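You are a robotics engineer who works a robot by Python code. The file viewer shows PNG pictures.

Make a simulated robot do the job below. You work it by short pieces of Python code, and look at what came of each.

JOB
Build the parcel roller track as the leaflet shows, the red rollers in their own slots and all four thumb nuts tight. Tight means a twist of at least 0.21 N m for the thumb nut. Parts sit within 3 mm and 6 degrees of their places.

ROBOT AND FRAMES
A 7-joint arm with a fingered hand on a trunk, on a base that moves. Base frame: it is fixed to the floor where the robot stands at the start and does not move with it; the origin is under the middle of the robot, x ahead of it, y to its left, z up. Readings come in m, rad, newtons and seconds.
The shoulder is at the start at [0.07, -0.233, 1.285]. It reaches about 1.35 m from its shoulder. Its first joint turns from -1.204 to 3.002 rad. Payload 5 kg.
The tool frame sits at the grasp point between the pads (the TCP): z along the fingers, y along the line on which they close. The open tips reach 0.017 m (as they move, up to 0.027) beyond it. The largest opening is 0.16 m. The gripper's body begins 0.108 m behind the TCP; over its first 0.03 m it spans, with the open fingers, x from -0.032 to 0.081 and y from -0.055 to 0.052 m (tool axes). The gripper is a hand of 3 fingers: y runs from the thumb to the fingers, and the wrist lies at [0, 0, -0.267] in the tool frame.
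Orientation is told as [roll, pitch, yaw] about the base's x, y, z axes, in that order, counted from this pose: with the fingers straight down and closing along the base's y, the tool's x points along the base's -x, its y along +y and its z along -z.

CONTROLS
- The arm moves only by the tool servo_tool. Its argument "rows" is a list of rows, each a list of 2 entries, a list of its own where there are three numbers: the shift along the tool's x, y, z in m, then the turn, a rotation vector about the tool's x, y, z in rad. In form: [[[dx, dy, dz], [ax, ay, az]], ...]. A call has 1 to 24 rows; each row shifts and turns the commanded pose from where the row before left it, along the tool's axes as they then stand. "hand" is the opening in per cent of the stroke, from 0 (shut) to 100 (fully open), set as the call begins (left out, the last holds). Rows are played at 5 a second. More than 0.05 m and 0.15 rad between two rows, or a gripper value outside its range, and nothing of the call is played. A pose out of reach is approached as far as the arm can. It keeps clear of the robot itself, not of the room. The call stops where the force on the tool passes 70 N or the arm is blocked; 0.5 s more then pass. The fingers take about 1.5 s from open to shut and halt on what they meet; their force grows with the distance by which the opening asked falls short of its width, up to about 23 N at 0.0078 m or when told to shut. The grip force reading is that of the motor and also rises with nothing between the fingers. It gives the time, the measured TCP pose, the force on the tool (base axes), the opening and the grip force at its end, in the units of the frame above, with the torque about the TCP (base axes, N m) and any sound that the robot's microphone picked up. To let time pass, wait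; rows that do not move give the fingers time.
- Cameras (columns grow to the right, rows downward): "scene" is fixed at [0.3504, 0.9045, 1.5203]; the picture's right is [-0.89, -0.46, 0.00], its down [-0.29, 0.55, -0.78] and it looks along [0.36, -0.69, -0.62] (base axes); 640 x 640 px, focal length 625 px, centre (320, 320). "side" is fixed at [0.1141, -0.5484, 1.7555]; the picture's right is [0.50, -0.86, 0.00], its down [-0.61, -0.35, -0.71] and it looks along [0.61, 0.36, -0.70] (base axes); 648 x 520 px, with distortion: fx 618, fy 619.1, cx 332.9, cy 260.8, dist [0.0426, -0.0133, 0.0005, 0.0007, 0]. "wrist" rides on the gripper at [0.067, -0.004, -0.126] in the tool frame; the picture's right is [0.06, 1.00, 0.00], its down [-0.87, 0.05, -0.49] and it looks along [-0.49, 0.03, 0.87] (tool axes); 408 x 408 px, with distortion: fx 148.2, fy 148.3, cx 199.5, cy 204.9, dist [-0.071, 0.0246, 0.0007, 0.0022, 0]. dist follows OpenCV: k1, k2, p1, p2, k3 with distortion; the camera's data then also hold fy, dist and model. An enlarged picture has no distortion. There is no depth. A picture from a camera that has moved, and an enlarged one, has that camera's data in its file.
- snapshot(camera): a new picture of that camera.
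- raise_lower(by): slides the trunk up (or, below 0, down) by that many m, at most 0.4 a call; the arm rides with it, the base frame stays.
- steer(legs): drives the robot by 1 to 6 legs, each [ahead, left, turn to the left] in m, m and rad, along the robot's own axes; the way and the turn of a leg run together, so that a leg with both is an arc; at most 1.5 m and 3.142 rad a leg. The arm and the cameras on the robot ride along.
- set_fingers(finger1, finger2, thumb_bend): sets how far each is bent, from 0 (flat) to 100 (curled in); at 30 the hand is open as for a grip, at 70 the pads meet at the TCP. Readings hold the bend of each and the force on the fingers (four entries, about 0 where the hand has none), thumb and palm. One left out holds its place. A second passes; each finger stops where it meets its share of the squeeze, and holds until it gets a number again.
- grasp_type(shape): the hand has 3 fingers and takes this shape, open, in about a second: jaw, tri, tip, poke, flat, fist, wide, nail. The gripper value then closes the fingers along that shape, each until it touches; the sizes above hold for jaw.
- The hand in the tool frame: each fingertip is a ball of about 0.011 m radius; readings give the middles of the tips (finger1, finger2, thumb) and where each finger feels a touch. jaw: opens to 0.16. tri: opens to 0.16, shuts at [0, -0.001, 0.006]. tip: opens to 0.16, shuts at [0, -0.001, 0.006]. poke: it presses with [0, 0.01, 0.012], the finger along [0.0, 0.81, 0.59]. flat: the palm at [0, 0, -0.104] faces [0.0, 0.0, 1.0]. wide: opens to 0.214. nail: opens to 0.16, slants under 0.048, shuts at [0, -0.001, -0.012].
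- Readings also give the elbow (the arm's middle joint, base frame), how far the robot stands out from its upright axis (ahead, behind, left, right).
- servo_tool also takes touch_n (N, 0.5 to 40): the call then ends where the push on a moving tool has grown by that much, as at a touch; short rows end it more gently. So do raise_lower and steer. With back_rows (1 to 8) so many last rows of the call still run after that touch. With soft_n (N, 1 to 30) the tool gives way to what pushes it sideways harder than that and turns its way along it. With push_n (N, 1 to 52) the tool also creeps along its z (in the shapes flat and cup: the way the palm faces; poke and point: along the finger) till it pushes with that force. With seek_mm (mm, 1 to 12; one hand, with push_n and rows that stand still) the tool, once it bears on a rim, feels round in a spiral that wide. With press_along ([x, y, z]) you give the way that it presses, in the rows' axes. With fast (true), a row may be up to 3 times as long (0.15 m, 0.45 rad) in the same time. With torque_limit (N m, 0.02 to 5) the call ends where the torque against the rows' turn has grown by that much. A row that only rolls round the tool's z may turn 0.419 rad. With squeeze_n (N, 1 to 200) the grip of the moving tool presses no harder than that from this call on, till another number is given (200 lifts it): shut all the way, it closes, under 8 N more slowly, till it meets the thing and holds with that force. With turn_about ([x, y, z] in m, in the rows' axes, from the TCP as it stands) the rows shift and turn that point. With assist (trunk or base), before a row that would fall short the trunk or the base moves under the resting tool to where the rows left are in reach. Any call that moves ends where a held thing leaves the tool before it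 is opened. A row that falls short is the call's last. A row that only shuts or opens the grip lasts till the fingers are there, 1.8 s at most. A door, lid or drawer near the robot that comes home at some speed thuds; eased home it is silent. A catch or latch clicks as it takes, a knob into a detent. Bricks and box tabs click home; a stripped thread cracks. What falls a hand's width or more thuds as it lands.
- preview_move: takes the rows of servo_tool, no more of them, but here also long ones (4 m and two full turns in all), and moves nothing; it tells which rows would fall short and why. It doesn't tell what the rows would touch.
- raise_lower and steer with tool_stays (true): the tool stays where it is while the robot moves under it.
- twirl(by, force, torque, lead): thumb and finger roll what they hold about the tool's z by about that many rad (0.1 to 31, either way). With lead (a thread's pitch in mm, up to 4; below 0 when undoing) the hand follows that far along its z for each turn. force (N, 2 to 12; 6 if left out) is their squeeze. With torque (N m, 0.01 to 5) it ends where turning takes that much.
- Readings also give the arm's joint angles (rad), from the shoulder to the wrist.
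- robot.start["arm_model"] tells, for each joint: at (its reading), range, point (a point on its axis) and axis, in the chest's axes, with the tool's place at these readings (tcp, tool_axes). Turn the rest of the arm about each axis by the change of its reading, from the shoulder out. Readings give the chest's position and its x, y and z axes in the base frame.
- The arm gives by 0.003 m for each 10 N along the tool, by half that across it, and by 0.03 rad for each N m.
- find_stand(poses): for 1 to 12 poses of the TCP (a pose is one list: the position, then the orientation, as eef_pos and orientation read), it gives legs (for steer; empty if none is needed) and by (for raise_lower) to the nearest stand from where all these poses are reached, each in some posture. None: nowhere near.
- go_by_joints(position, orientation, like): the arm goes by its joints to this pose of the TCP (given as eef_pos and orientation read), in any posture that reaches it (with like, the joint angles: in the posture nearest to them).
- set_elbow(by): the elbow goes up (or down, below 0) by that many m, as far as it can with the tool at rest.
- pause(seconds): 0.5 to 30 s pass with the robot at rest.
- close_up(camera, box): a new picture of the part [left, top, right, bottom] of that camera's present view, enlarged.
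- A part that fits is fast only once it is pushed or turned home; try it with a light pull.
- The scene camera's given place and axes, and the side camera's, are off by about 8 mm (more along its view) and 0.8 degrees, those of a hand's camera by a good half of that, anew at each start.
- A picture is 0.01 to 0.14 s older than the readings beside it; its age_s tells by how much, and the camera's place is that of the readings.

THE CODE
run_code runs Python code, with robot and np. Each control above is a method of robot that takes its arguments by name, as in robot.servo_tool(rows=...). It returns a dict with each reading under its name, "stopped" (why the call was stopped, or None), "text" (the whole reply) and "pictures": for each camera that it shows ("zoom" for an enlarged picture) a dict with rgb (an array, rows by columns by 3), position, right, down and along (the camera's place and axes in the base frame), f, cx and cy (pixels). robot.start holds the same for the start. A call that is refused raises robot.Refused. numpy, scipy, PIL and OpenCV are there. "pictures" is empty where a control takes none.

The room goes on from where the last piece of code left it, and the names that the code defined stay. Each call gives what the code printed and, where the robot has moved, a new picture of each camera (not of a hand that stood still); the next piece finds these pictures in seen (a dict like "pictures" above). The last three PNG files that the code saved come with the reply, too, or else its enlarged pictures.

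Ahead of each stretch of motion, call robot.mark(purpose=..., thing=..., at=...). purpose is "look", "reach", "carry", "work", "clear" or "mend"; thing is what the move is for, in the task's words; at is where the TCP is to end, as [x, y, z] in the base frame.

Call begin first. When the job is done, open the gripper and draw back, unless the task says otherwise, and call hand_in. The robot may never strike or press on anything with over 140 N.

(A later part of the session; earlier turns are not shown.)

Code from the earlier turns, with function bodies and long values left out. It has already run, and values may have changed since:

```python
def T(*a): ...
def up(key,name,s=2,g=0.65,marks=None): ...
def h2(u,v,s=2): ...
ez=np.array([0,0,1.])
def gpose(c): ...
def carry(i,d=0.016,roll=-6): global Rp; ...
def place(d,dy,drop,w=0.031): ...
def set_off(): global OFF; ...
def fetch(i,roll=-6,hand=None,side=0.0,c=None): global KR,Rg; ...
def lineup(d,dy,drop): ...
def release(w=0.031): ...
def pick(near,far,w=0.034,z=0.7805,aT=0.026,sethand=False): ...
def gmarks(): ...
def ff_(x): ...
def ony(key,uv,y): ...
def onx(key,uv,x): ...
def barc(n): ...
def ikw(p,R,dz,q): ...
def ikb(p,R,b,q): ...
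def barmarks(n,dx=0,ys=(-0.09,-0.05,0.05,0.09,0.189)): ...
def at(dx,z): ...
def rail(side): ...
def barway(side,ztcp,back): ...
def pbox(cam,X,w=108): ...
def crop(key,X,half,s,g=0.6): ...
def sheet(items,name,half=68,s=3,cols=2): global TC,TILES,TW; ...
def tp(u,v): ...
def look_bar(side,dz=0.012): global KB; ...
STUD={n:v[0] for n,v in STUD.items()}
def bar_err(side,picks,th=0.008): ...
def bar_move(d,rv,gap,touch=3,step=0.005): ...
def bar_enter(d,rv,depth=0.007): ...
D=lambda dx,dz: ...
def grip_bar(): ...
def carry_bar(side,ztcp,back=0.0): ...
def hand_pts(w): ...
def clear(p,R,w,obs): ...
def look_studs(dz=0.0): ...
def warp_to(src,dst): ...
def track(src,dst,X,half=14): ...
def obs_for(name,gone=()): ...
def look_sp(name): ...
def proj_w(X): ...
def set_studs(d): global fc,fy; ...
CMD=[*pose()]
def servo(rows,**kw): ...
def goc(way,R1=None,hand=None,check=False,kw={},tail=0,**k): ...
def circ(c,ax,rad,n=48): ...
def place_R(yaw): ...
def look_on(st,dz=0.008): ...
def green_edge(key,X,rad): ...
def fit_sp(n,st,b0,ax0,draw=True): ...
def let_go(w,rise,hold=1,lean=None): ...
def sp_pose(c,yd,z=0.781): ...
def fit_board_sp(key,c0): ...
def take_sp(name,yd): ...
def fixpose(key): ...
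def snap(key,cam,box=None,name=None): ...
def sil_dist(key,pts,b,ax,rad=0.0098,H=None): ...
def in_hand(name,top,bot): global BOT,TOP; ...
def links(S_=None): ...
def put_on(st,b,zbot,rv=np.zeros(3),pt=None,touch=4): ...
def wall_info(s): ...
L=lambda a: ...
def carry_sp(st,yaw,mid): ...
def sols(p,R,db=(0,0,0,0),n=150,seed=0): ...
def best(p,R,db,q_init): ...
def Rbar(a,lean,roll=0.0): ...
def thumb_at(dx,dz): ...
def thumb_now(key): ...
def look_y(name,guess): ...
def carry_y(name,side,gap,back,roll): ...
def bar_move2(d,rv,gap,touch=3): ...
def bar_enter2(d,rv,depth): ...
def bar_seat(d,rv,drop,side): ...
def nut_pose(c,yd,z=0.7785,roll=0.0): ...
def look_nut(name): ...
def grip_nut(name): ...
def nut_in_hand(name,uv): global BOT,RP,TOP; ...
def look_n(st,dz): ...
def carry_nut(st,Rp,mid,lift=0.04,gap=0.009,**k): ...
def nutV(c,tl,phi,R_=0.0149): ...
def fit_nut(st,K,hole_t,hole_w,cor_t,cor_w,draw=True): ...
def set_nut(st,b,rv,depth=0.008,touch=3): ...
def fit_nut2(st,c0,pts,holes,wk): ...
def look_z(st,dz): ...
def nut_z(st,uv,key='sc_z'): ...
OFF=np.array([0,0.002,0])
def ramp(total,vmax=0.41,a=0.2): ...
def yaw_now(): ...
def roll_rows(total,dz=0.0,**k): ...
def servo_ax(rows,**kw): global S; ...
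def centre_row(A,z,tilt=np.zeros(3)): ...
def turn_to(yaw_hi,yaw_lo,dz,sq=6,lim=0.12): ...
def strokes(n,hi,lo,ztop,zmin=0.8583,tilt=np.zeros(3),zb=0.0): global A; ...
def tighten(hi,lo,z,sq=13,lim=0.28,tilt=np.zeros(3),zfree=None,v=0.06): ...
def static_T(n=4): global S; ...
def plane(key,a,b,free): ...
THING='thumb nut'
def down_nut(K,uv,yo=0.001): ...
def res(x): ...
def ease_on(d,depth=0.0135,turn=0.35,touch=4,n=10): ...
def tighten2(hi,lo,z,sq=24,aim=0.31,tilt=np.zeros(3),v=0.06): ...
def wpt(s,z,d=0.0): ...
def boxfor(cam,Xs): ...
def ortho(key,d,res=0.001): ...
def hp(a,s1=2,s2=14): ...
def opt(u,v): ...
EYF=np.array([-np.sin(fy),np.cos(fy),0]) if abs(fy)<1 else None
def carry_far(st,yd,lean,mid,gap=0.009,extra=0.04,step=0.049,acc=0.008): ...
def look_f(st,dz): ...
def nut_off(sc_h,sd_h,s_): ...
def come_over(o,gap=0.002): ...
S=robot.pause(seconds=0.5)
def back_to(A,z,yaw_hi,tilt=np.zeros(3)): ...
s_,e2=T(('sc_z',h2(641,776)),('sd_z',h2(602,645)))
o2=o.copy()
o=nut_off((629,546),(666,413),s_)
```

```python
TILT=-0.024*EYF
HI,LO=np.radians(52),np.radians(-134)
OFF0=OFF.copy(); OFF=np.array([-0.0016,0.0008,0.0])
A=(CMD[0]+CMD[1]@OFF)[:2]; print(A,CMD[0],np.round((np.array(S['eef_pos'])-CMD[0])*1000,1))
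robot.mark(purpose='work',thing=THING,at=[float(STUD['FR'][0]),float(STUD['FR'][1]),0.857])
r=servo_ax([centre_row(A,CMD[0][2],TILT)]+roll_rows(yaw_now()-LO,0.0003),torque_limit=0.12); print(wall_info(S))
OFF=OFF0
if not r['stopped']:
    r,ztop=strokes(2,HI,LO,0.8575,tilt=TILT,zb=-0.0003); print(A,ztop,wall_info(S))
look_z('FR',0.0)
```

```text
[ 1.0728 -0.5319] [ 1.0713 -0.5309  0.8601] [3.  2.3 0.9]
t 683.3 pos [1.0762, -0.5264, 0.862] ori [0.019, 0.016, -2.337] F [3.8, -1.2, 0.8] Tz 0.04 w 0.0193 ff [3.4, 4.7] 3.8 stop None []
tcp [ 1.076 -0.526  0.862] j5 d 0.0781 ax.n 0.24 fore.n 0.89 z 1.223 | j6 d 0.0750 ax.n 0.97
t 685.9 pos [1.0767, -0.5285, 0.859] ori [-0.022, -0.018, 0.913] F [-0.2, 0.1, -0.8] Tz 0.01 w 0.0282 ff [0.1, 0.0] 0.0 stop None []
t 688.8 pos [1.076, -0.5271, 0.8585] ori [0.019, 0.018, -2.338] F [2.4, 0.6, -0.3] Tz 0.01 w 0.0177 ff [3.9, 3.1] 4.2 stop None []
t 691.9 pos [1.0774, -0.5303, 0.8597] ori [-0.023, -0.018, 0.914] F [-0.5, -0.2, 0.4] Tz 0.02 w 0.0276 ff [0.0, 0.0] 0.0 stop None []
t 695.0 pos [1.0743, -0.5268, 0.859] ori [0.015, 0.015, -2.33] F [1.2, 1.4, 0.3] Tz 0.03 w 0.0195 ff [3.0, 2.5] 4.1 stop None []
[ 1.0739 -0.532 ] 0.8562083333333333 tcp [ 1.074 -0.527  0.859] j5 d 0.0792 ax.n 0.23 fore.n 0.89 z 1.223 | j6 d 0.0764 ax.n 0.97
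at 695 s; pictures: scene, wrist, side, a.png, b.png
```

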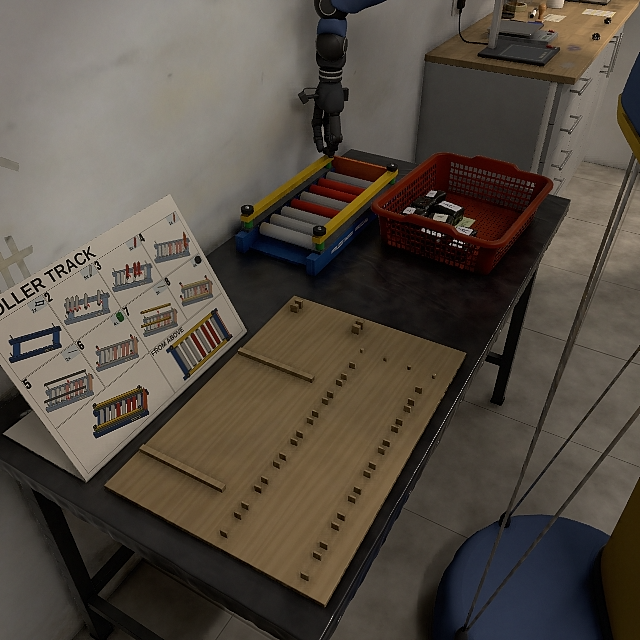

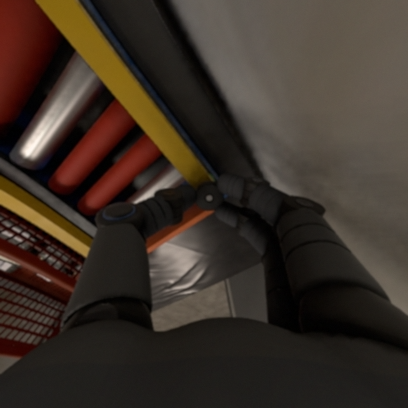

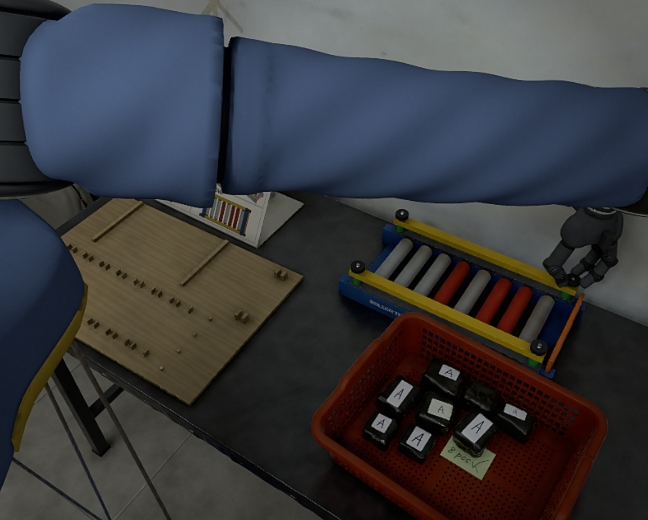

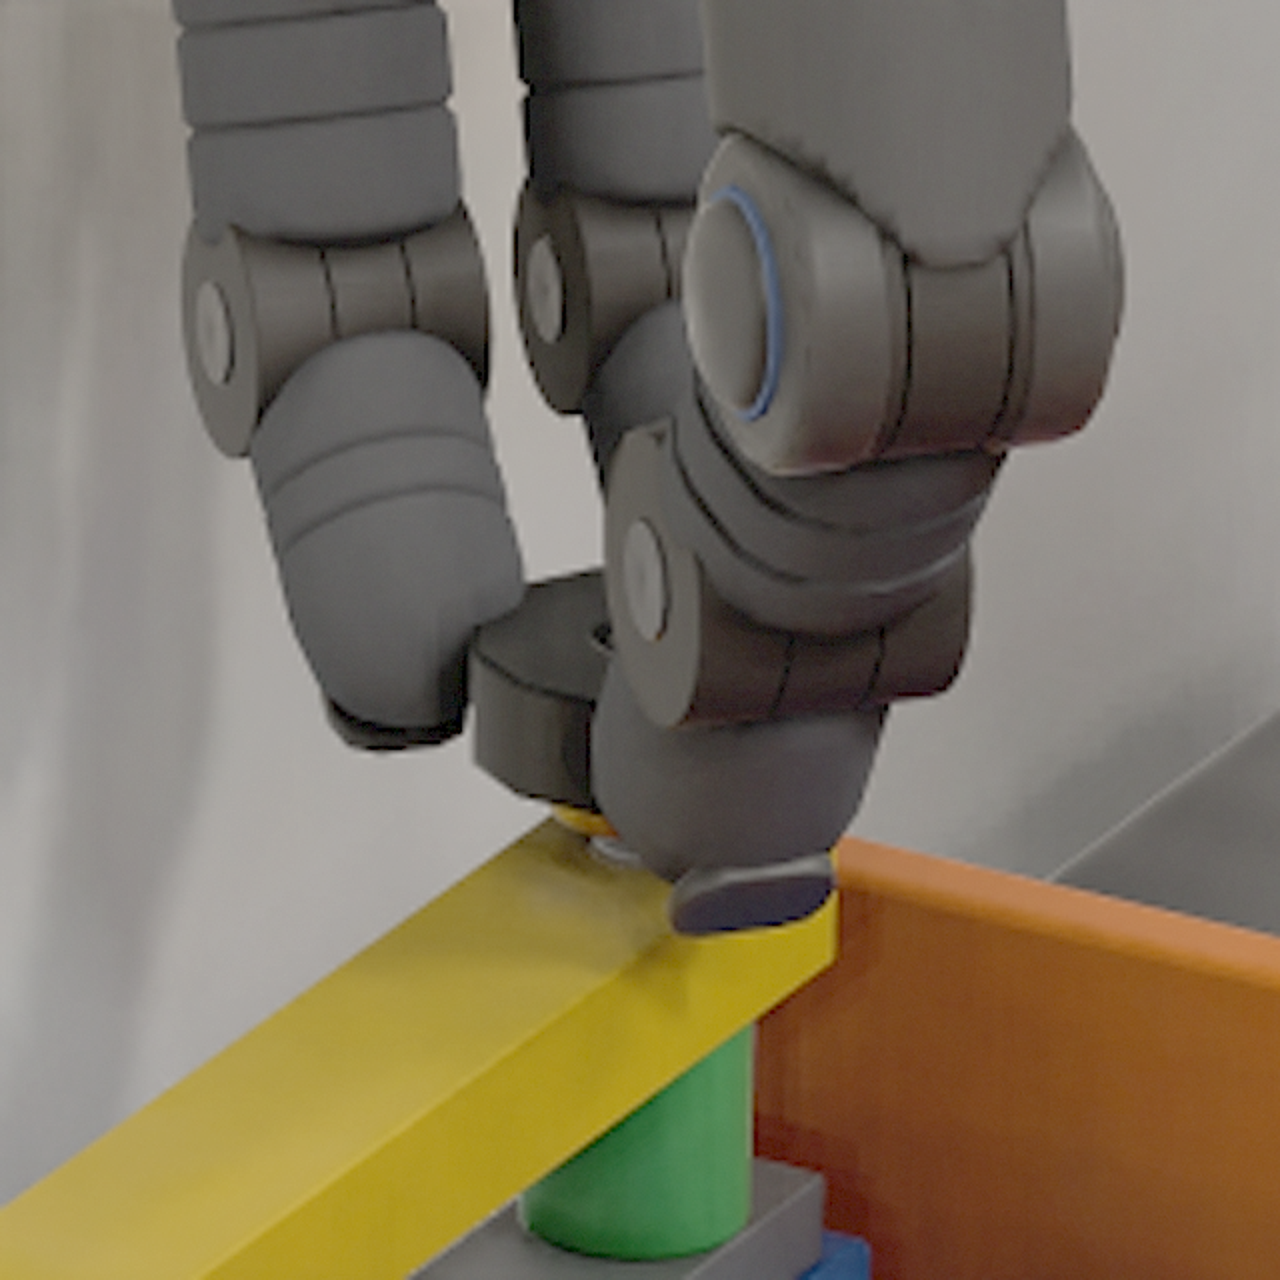

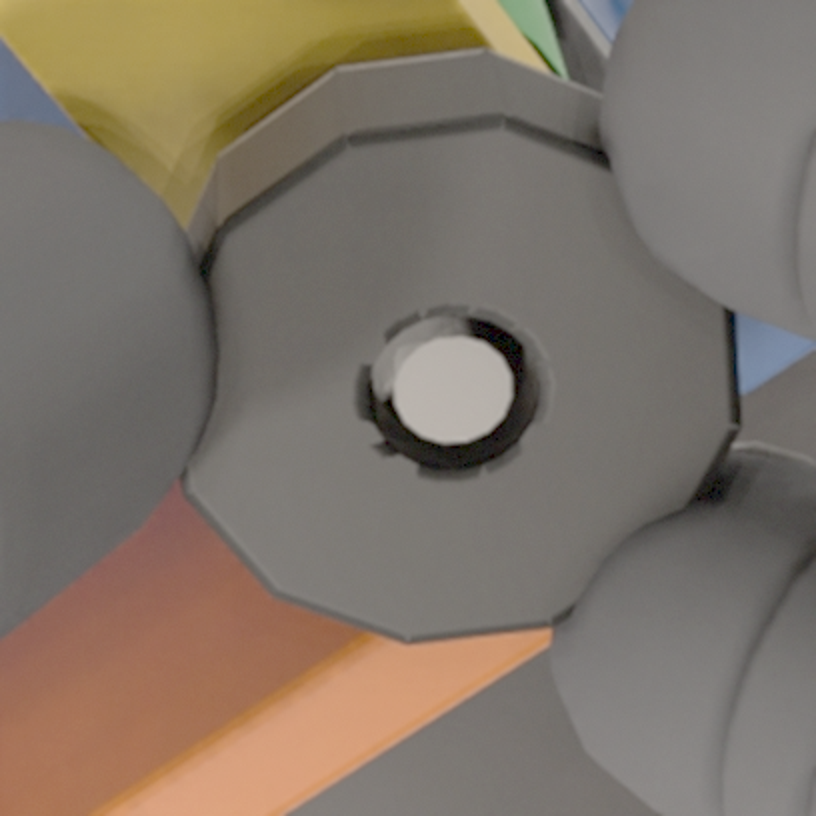

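```python
r,ztop=strokes(5,HI,LO,0.8563,tilt=TILT,zb=-0.0012); print(A,ztop,wall_info(S))
print(np.degrees(yaw_now()),S['touch'])
look_z('FR',-0.002); snap('sd_z','side',pbox('sd0',STUD['FR']-0.004*ez,44)); up('sd_z','c.png',2,g=0.6)
```

```text
t 698.3 pos [1.0773, -0.5309, 0.8567] ori [-0.023, -0.015, 0.917] F [-0.6, -0.6, -0.9] Tz 0.01 w 0.029 ff [0.0, 0.0] 0.0 stop None []
t 701.6 pos [1.0748, -0.528, 0.8579] ori [0.017, 0.015, -2.335] F [0.5, -2.3, -0.1] Tz 0.01 w 0.0205 ff [3.1, 4.3] 3.7 stop None []
t 704.8 pos [1.075, -0.5301, 0.8578] ori [-0.024, -0.016, 0.916] F [-0.4, -0.5, 0.1] Tz -0.01 w 0.028 ff [0.1, 0.1] 0.1 stop None []
t 708.6 pos [1.0762, -0.5272, 0.8559] ori [0.018, 0.013, -2.333] F [0.7, -0.3, 0.0] Tz 0.05 w 0.0164 ff [3.4, 3.5] 3.7 stop None []
t 712.1 pos [1.0765, -0.5317, 0.859] ori [-0.024, -0.02, 0.914] F [0.5, -0.8, 0.4] Tz -0.01 w 0.0292 ff [0.0, 0.0] 0.0 stop None []
t 715.1 pos [1.0747, -0.5274, 0.8591] ori [0.018, 0.018, -2.334] F [-3.1, 0.4, -0.4] Tz 0.0 w 0.0191 ff [2.0, 2.2] 5.3 stop None []
t 718.3 pos [1.0762, -0.5308, 0.8576] ori [-0.025, -0.014, 0.917] F [0.4, 1.3, -0.2] Tz 0.02 w 0.028 ff [0.0, 0.1] 0.0 stop None []
t 721.5 pos [1.0749, -0.5283, 0.8568] ori [0.02, 0.017, -2.335] F [4.3, 1.0, -0.2] Tz 0.01 w 0.0175 ff [5.6, 3.7] 4.7 stop None []
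t 725.7 pos [1.0781, -0.5298, 0.8596] ori [-0.017, -0.019, 0.922] F [0.4, 0.9, -0.5] Tz -0.02 w 0.0277 ff [0.1, 0.1] 0.0 stop None []
t 729.1 pos [1.0754, -0.5272, 0.8577] ori [0.018, 0.013, -2.335] F [-1.4, -0.1, -0.3] Tz 0.05 w 0.0165 ff [4.2, 3.1] 6.1 stop None []
[ 1.0745 -0.532 ] 0.8530708333333332 tcp [ 1.075 -0.527  0.858] j5 d 0.0781 ax.n 0.22 fore.n 0.89 z 1.221 | j6 d 0.0756 ax.n 0.98
-134.00820150350634 [[0.0093, 0.0133, 0.0066], [-0.0097, 0.0136, 0.0055], [0.0005, -0.0122, 0.0051]]
at 729 s; pictures: scene, wrist, side, a.png, b.png, c.png
```

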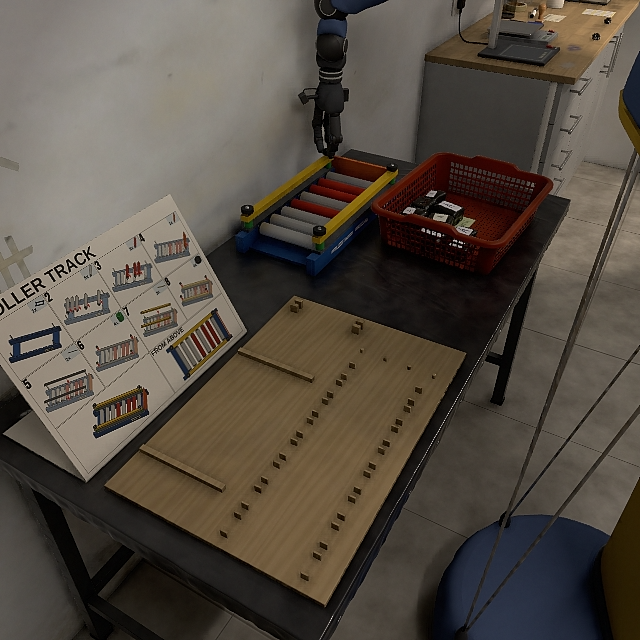

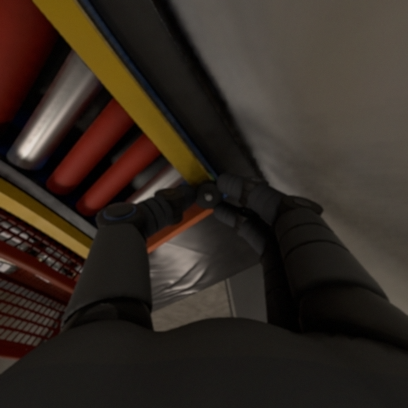

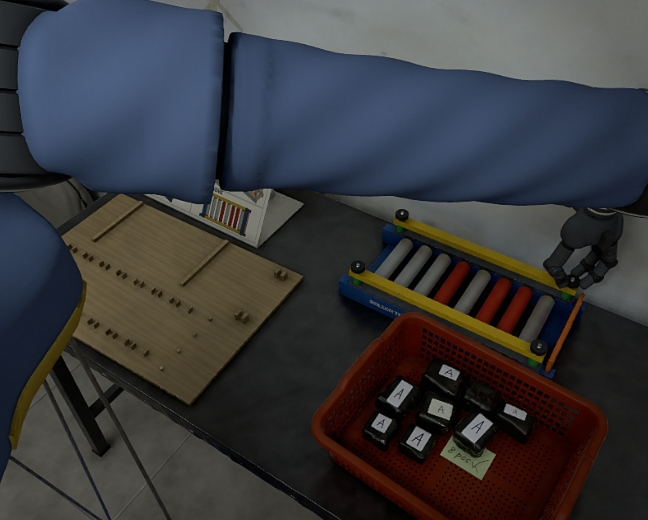

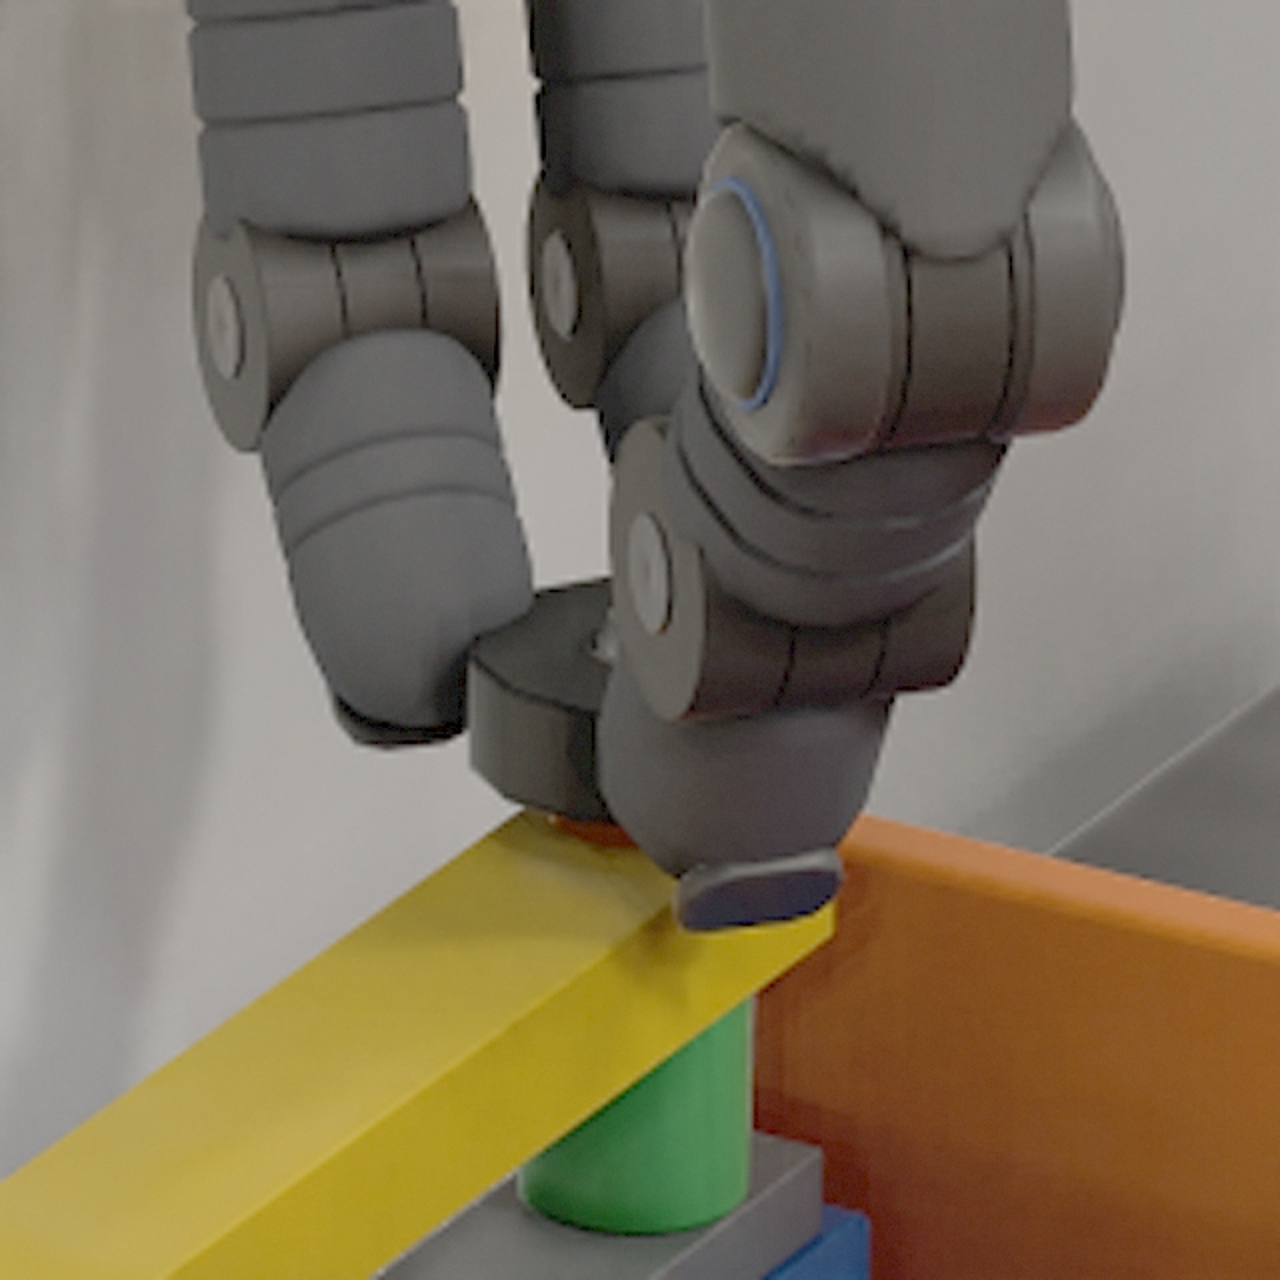

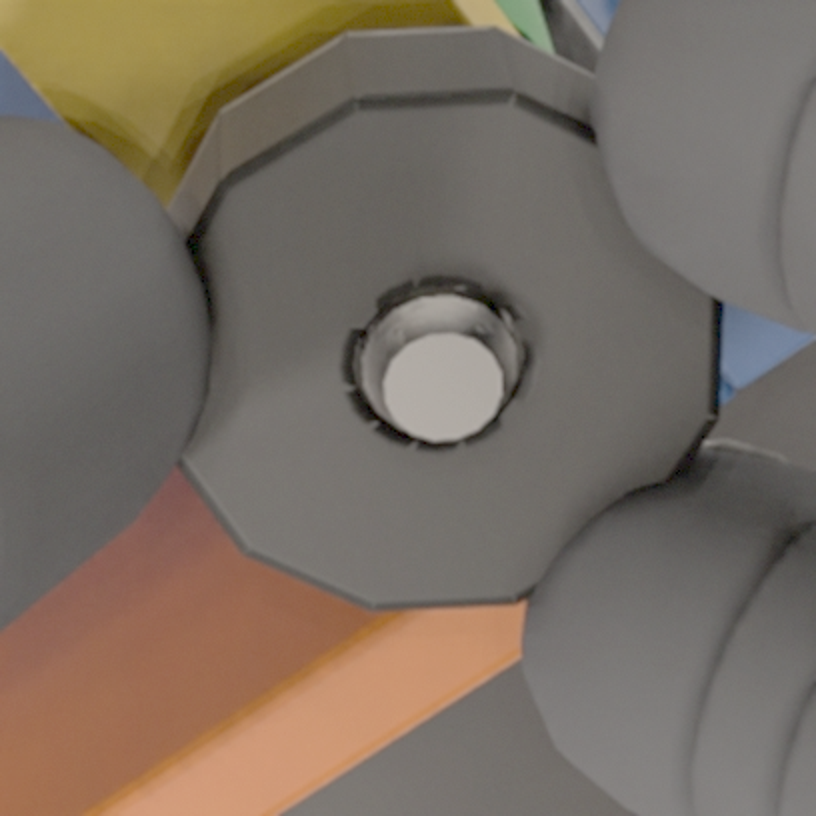

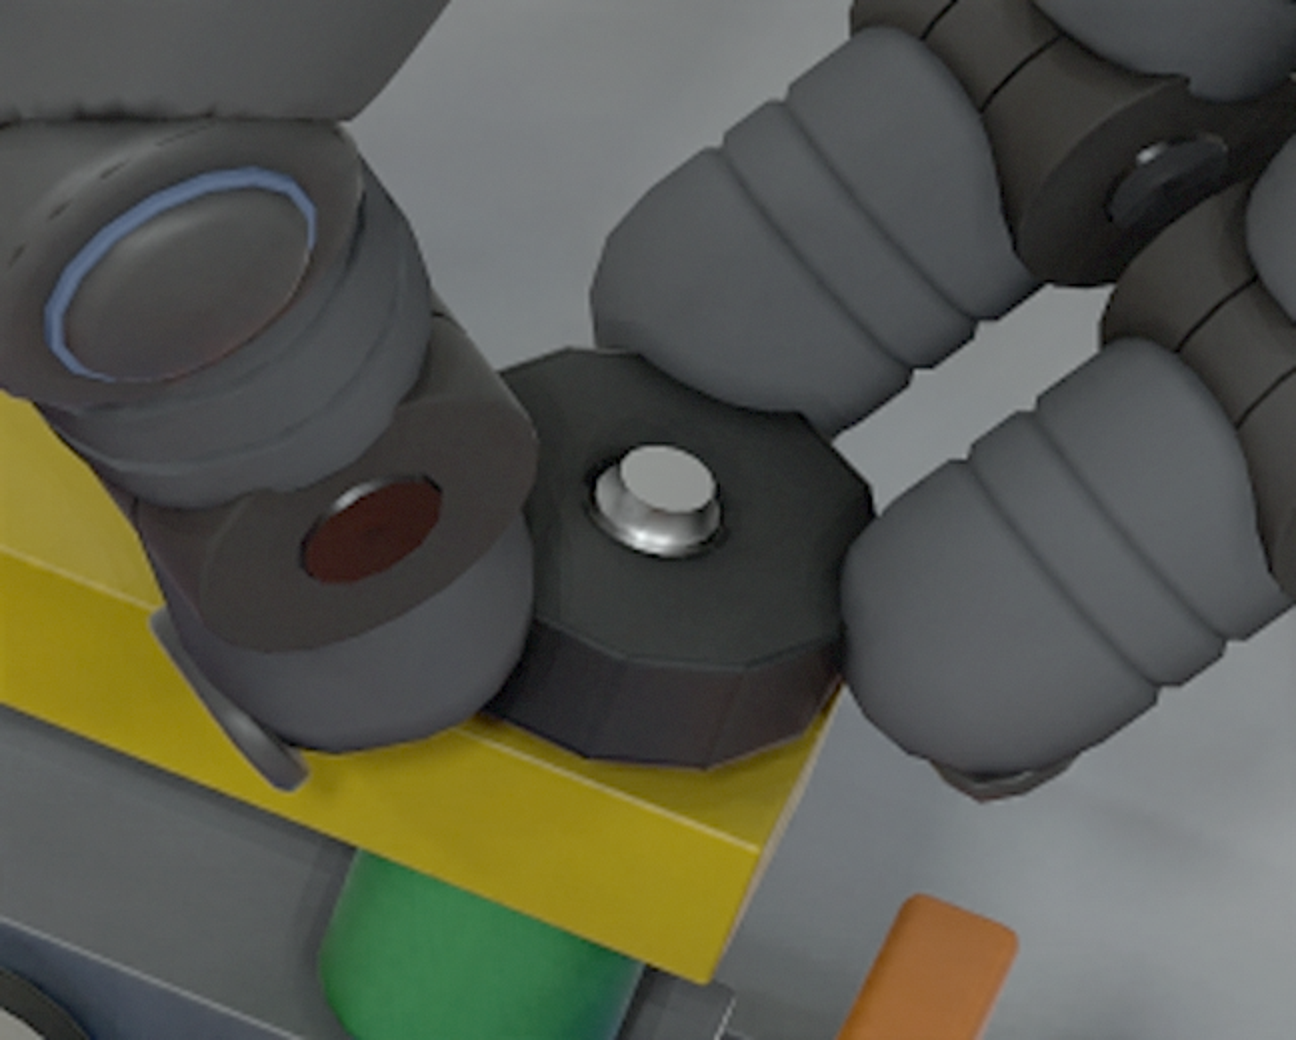

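```python
r,ztop=strokes(1,HI,LO,0.8533,tilt=TILT,zb=-0.0012)
if not r['stopped'] and S['wrist_torque'][2]<0.08: r,ztop=strokes(1,HI,LO,ztop,tilt=TILT,zb=-0.0012)
print(A,ztop,wall_info(S)); print(np.degrees(yaw_now()),S['touch'])
look_z('FR',-0.002); snap('sd_z','side',pbox('sd0',STUD['FR']-0.004*ez,44)); up('sd_z','c.png',2,g=0.6)
```

```text
t 732.5 pos [1.0783, -0.5296, 0.8587] ori [-0.02, -0.02, 0.921] F [0.3, -0.1, -0.4] Tz 0.01 w 0.0303 ff [0.1, 0.1] 0.1 stop None []
t 736.1 pos [1.075, -0.5268, 0.8587] ori [0.014, 0.017, -2.321] F [0.8, 2.2, 1.2] Tz 0.16 w 0.0194 ff [5.4, 3.2] 6.5 stop stopped in row 11: the torque grew by the amount asked; the commanded pose is now the measured one []
[ 1.0742 -0.532 ] 0.8526576488163914 tcp [ 1.075 -0.527  0.859] j5 d 0.0785 ax.n 0.22 fore.n 0.90 z 1.222 | j6 d 0.0758 ax.n 0.98
-132.9971408792586 [[0.0078, 0.014, 0.0074], [-0.0096, 0.013, 0.0064], [0.0016, -0.0117, 0.0062]]
at 736 s; pictures: scene, wrist, side, a.png, b.png, c.png
```

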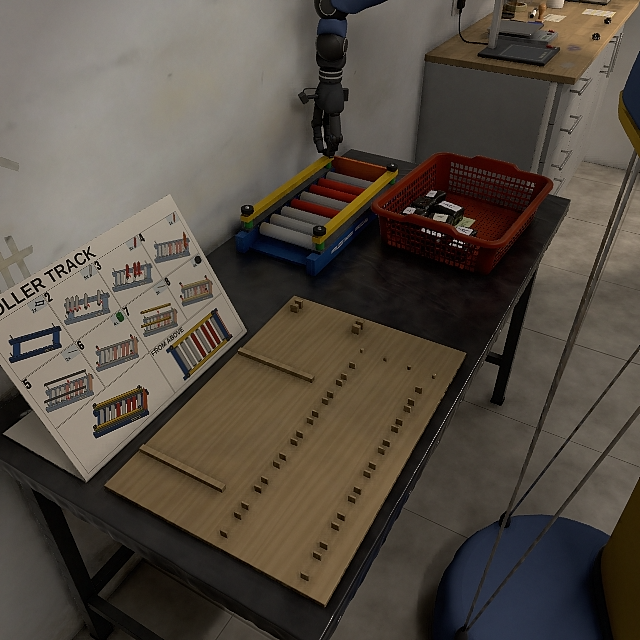

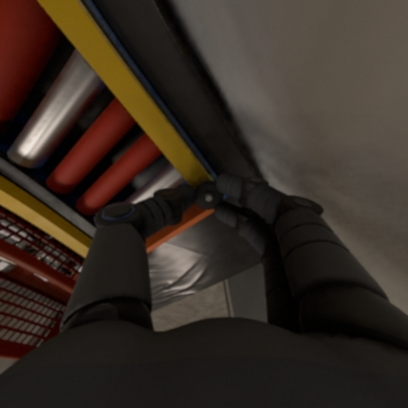

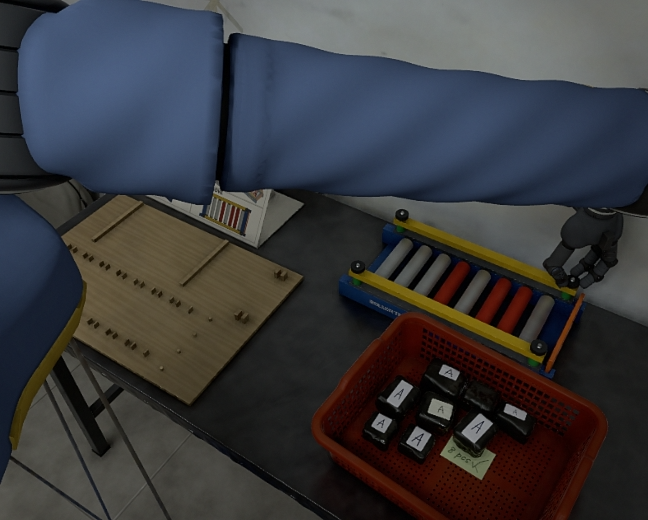

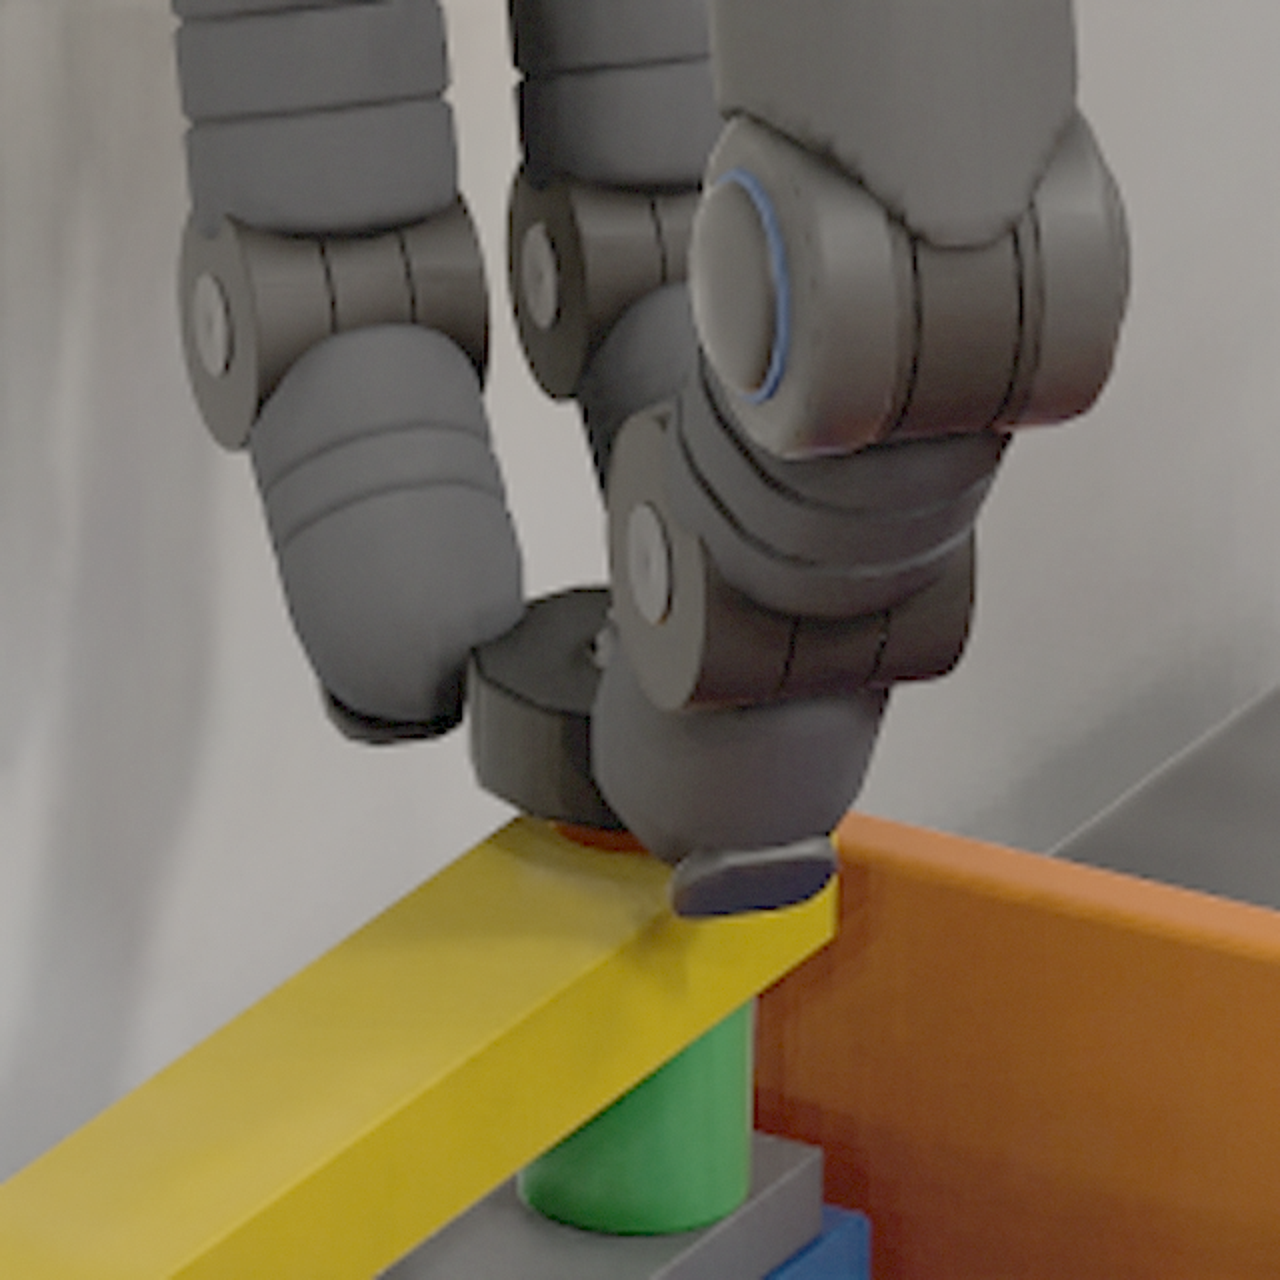

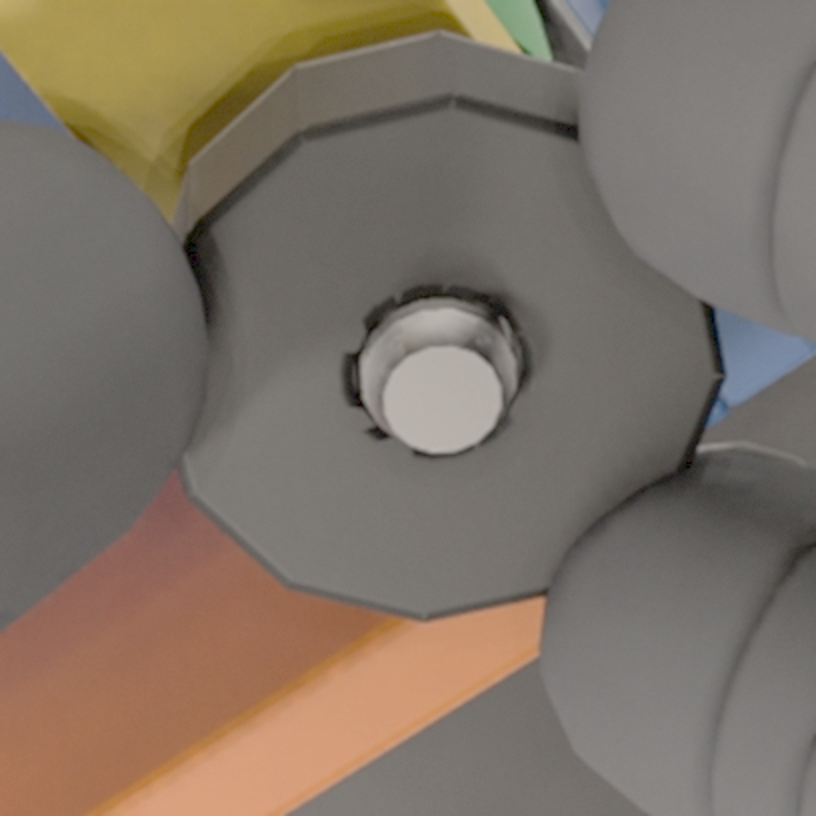

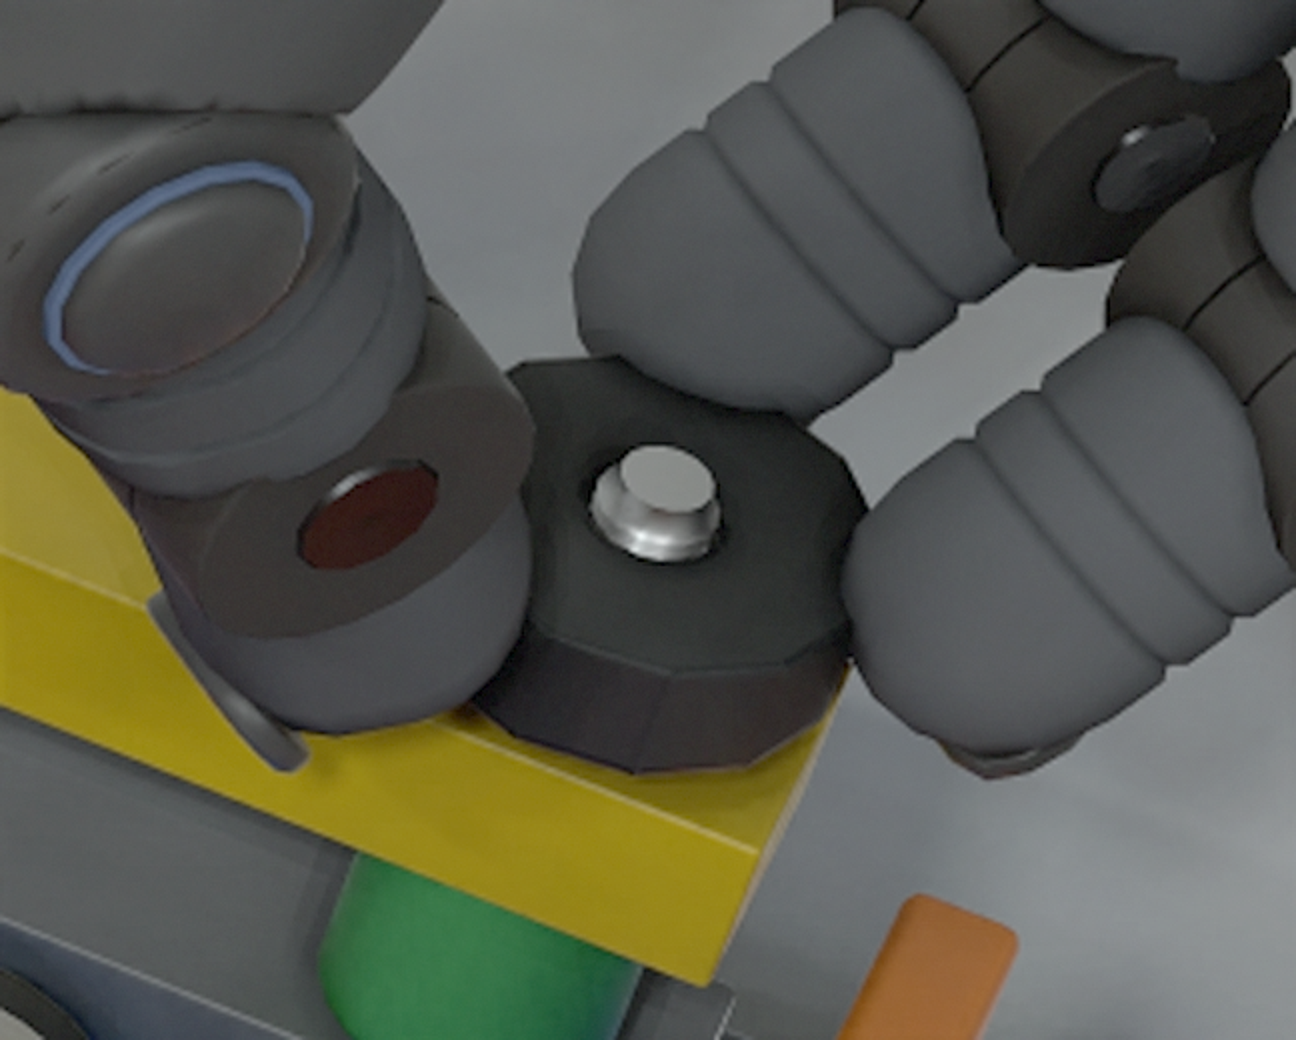

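```python
p,R=CMD; A=(p+R@np.array([-0.0003,0.0030,0.002]))[:2]; print(A)
robot.mark(purpose='work',thing=THING,at=[float(A[0]),float(A[1]),0.857])
r=tighten2(np.radians(-85),np.radians(-133),0.8576,tilt=TILT,aim=0.34)
static_T(2); print(wall_info(S))
look_z('FR',-0.002); snap('sd_z','side',pbox('sd0',STUD['FR']-0.004*ez,44)); up('sd_z','c.png',2,g=0.6)
```

```text
[ 1.077  -0.5291]
t 737.5 pos [1.074, -0.5313, 0.858] ori [0.026, -0.004, -1.488] F [-0.3, 0.4, 0.3] Tz 0.01 w 0.0299 ff [0.1, 0.0] 0.1 stop None []
t 738.8 pos [1.0754, -0.5291, 0.8574] ori [0.026, -0.002, -1.488] F [-0.1, 0.0, -0.8] Tz 0.09 w 0.0204 ff [5.1, 4.5] 9.8 stop None []
  grip 16.6 [[0.0089, 0.0135, 0.0062], [-0.0099, 0.0115, 0.0044], [0.0011, -0.0135, 0.0058]] [[0.0154, 0.0181, 0.0064], [-0.0144, 0.0174, 0.0063], [-0.0002, -0.0222, 0.0042]]
t 743.0 pos [1.0741, -0.5275, 0.8565] ori [0.027, 0.01, -1.913] F [0.5, 1.5, 0.1] Tz 0.19 w 0.0198 ff [13.9, 9.5] 20.4 stop stopped in row 9: the torque grew by the amount asked; the commanded pose is now the measured one []
  end 0.25 [[0.0089, 0.0127, 0.006], [-0.0113, 0.0109, 0.0049], [0.0016, -0.0128, 0.0045]] [[0.0146, 0.017, 0.0058], [-0.0151, 0.0179, 0.0048], [-0.0002, -0.0222, 0.0042]]
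static Tz [0.2, 0.22] 0.21 [14.0, 9.4, 0.0, 0.0, 20.4, 0.1] [[0.0085, 0.013, 0.0061], [-0.0114, 0.0103, 0.0048], [0.0016, -0.013, 0.0042]] [[0.0146, 0.017, 0.0058], [-0.0151, 0.0179, 0.0048], [-0.0002, -0.0222, 0.0042]] [1.0741, -0.5275, 0.8565] -109.7
tcp [ 1.074 -0.528  0.856] j5 d 0.0818 ax.n 0.23 fore.n 0.89 z 1.220 | j6 d 0.0782 ax.n 0.97
at 744 s; pictures: scene, wrist, side, a.png, b.png, c.png
```

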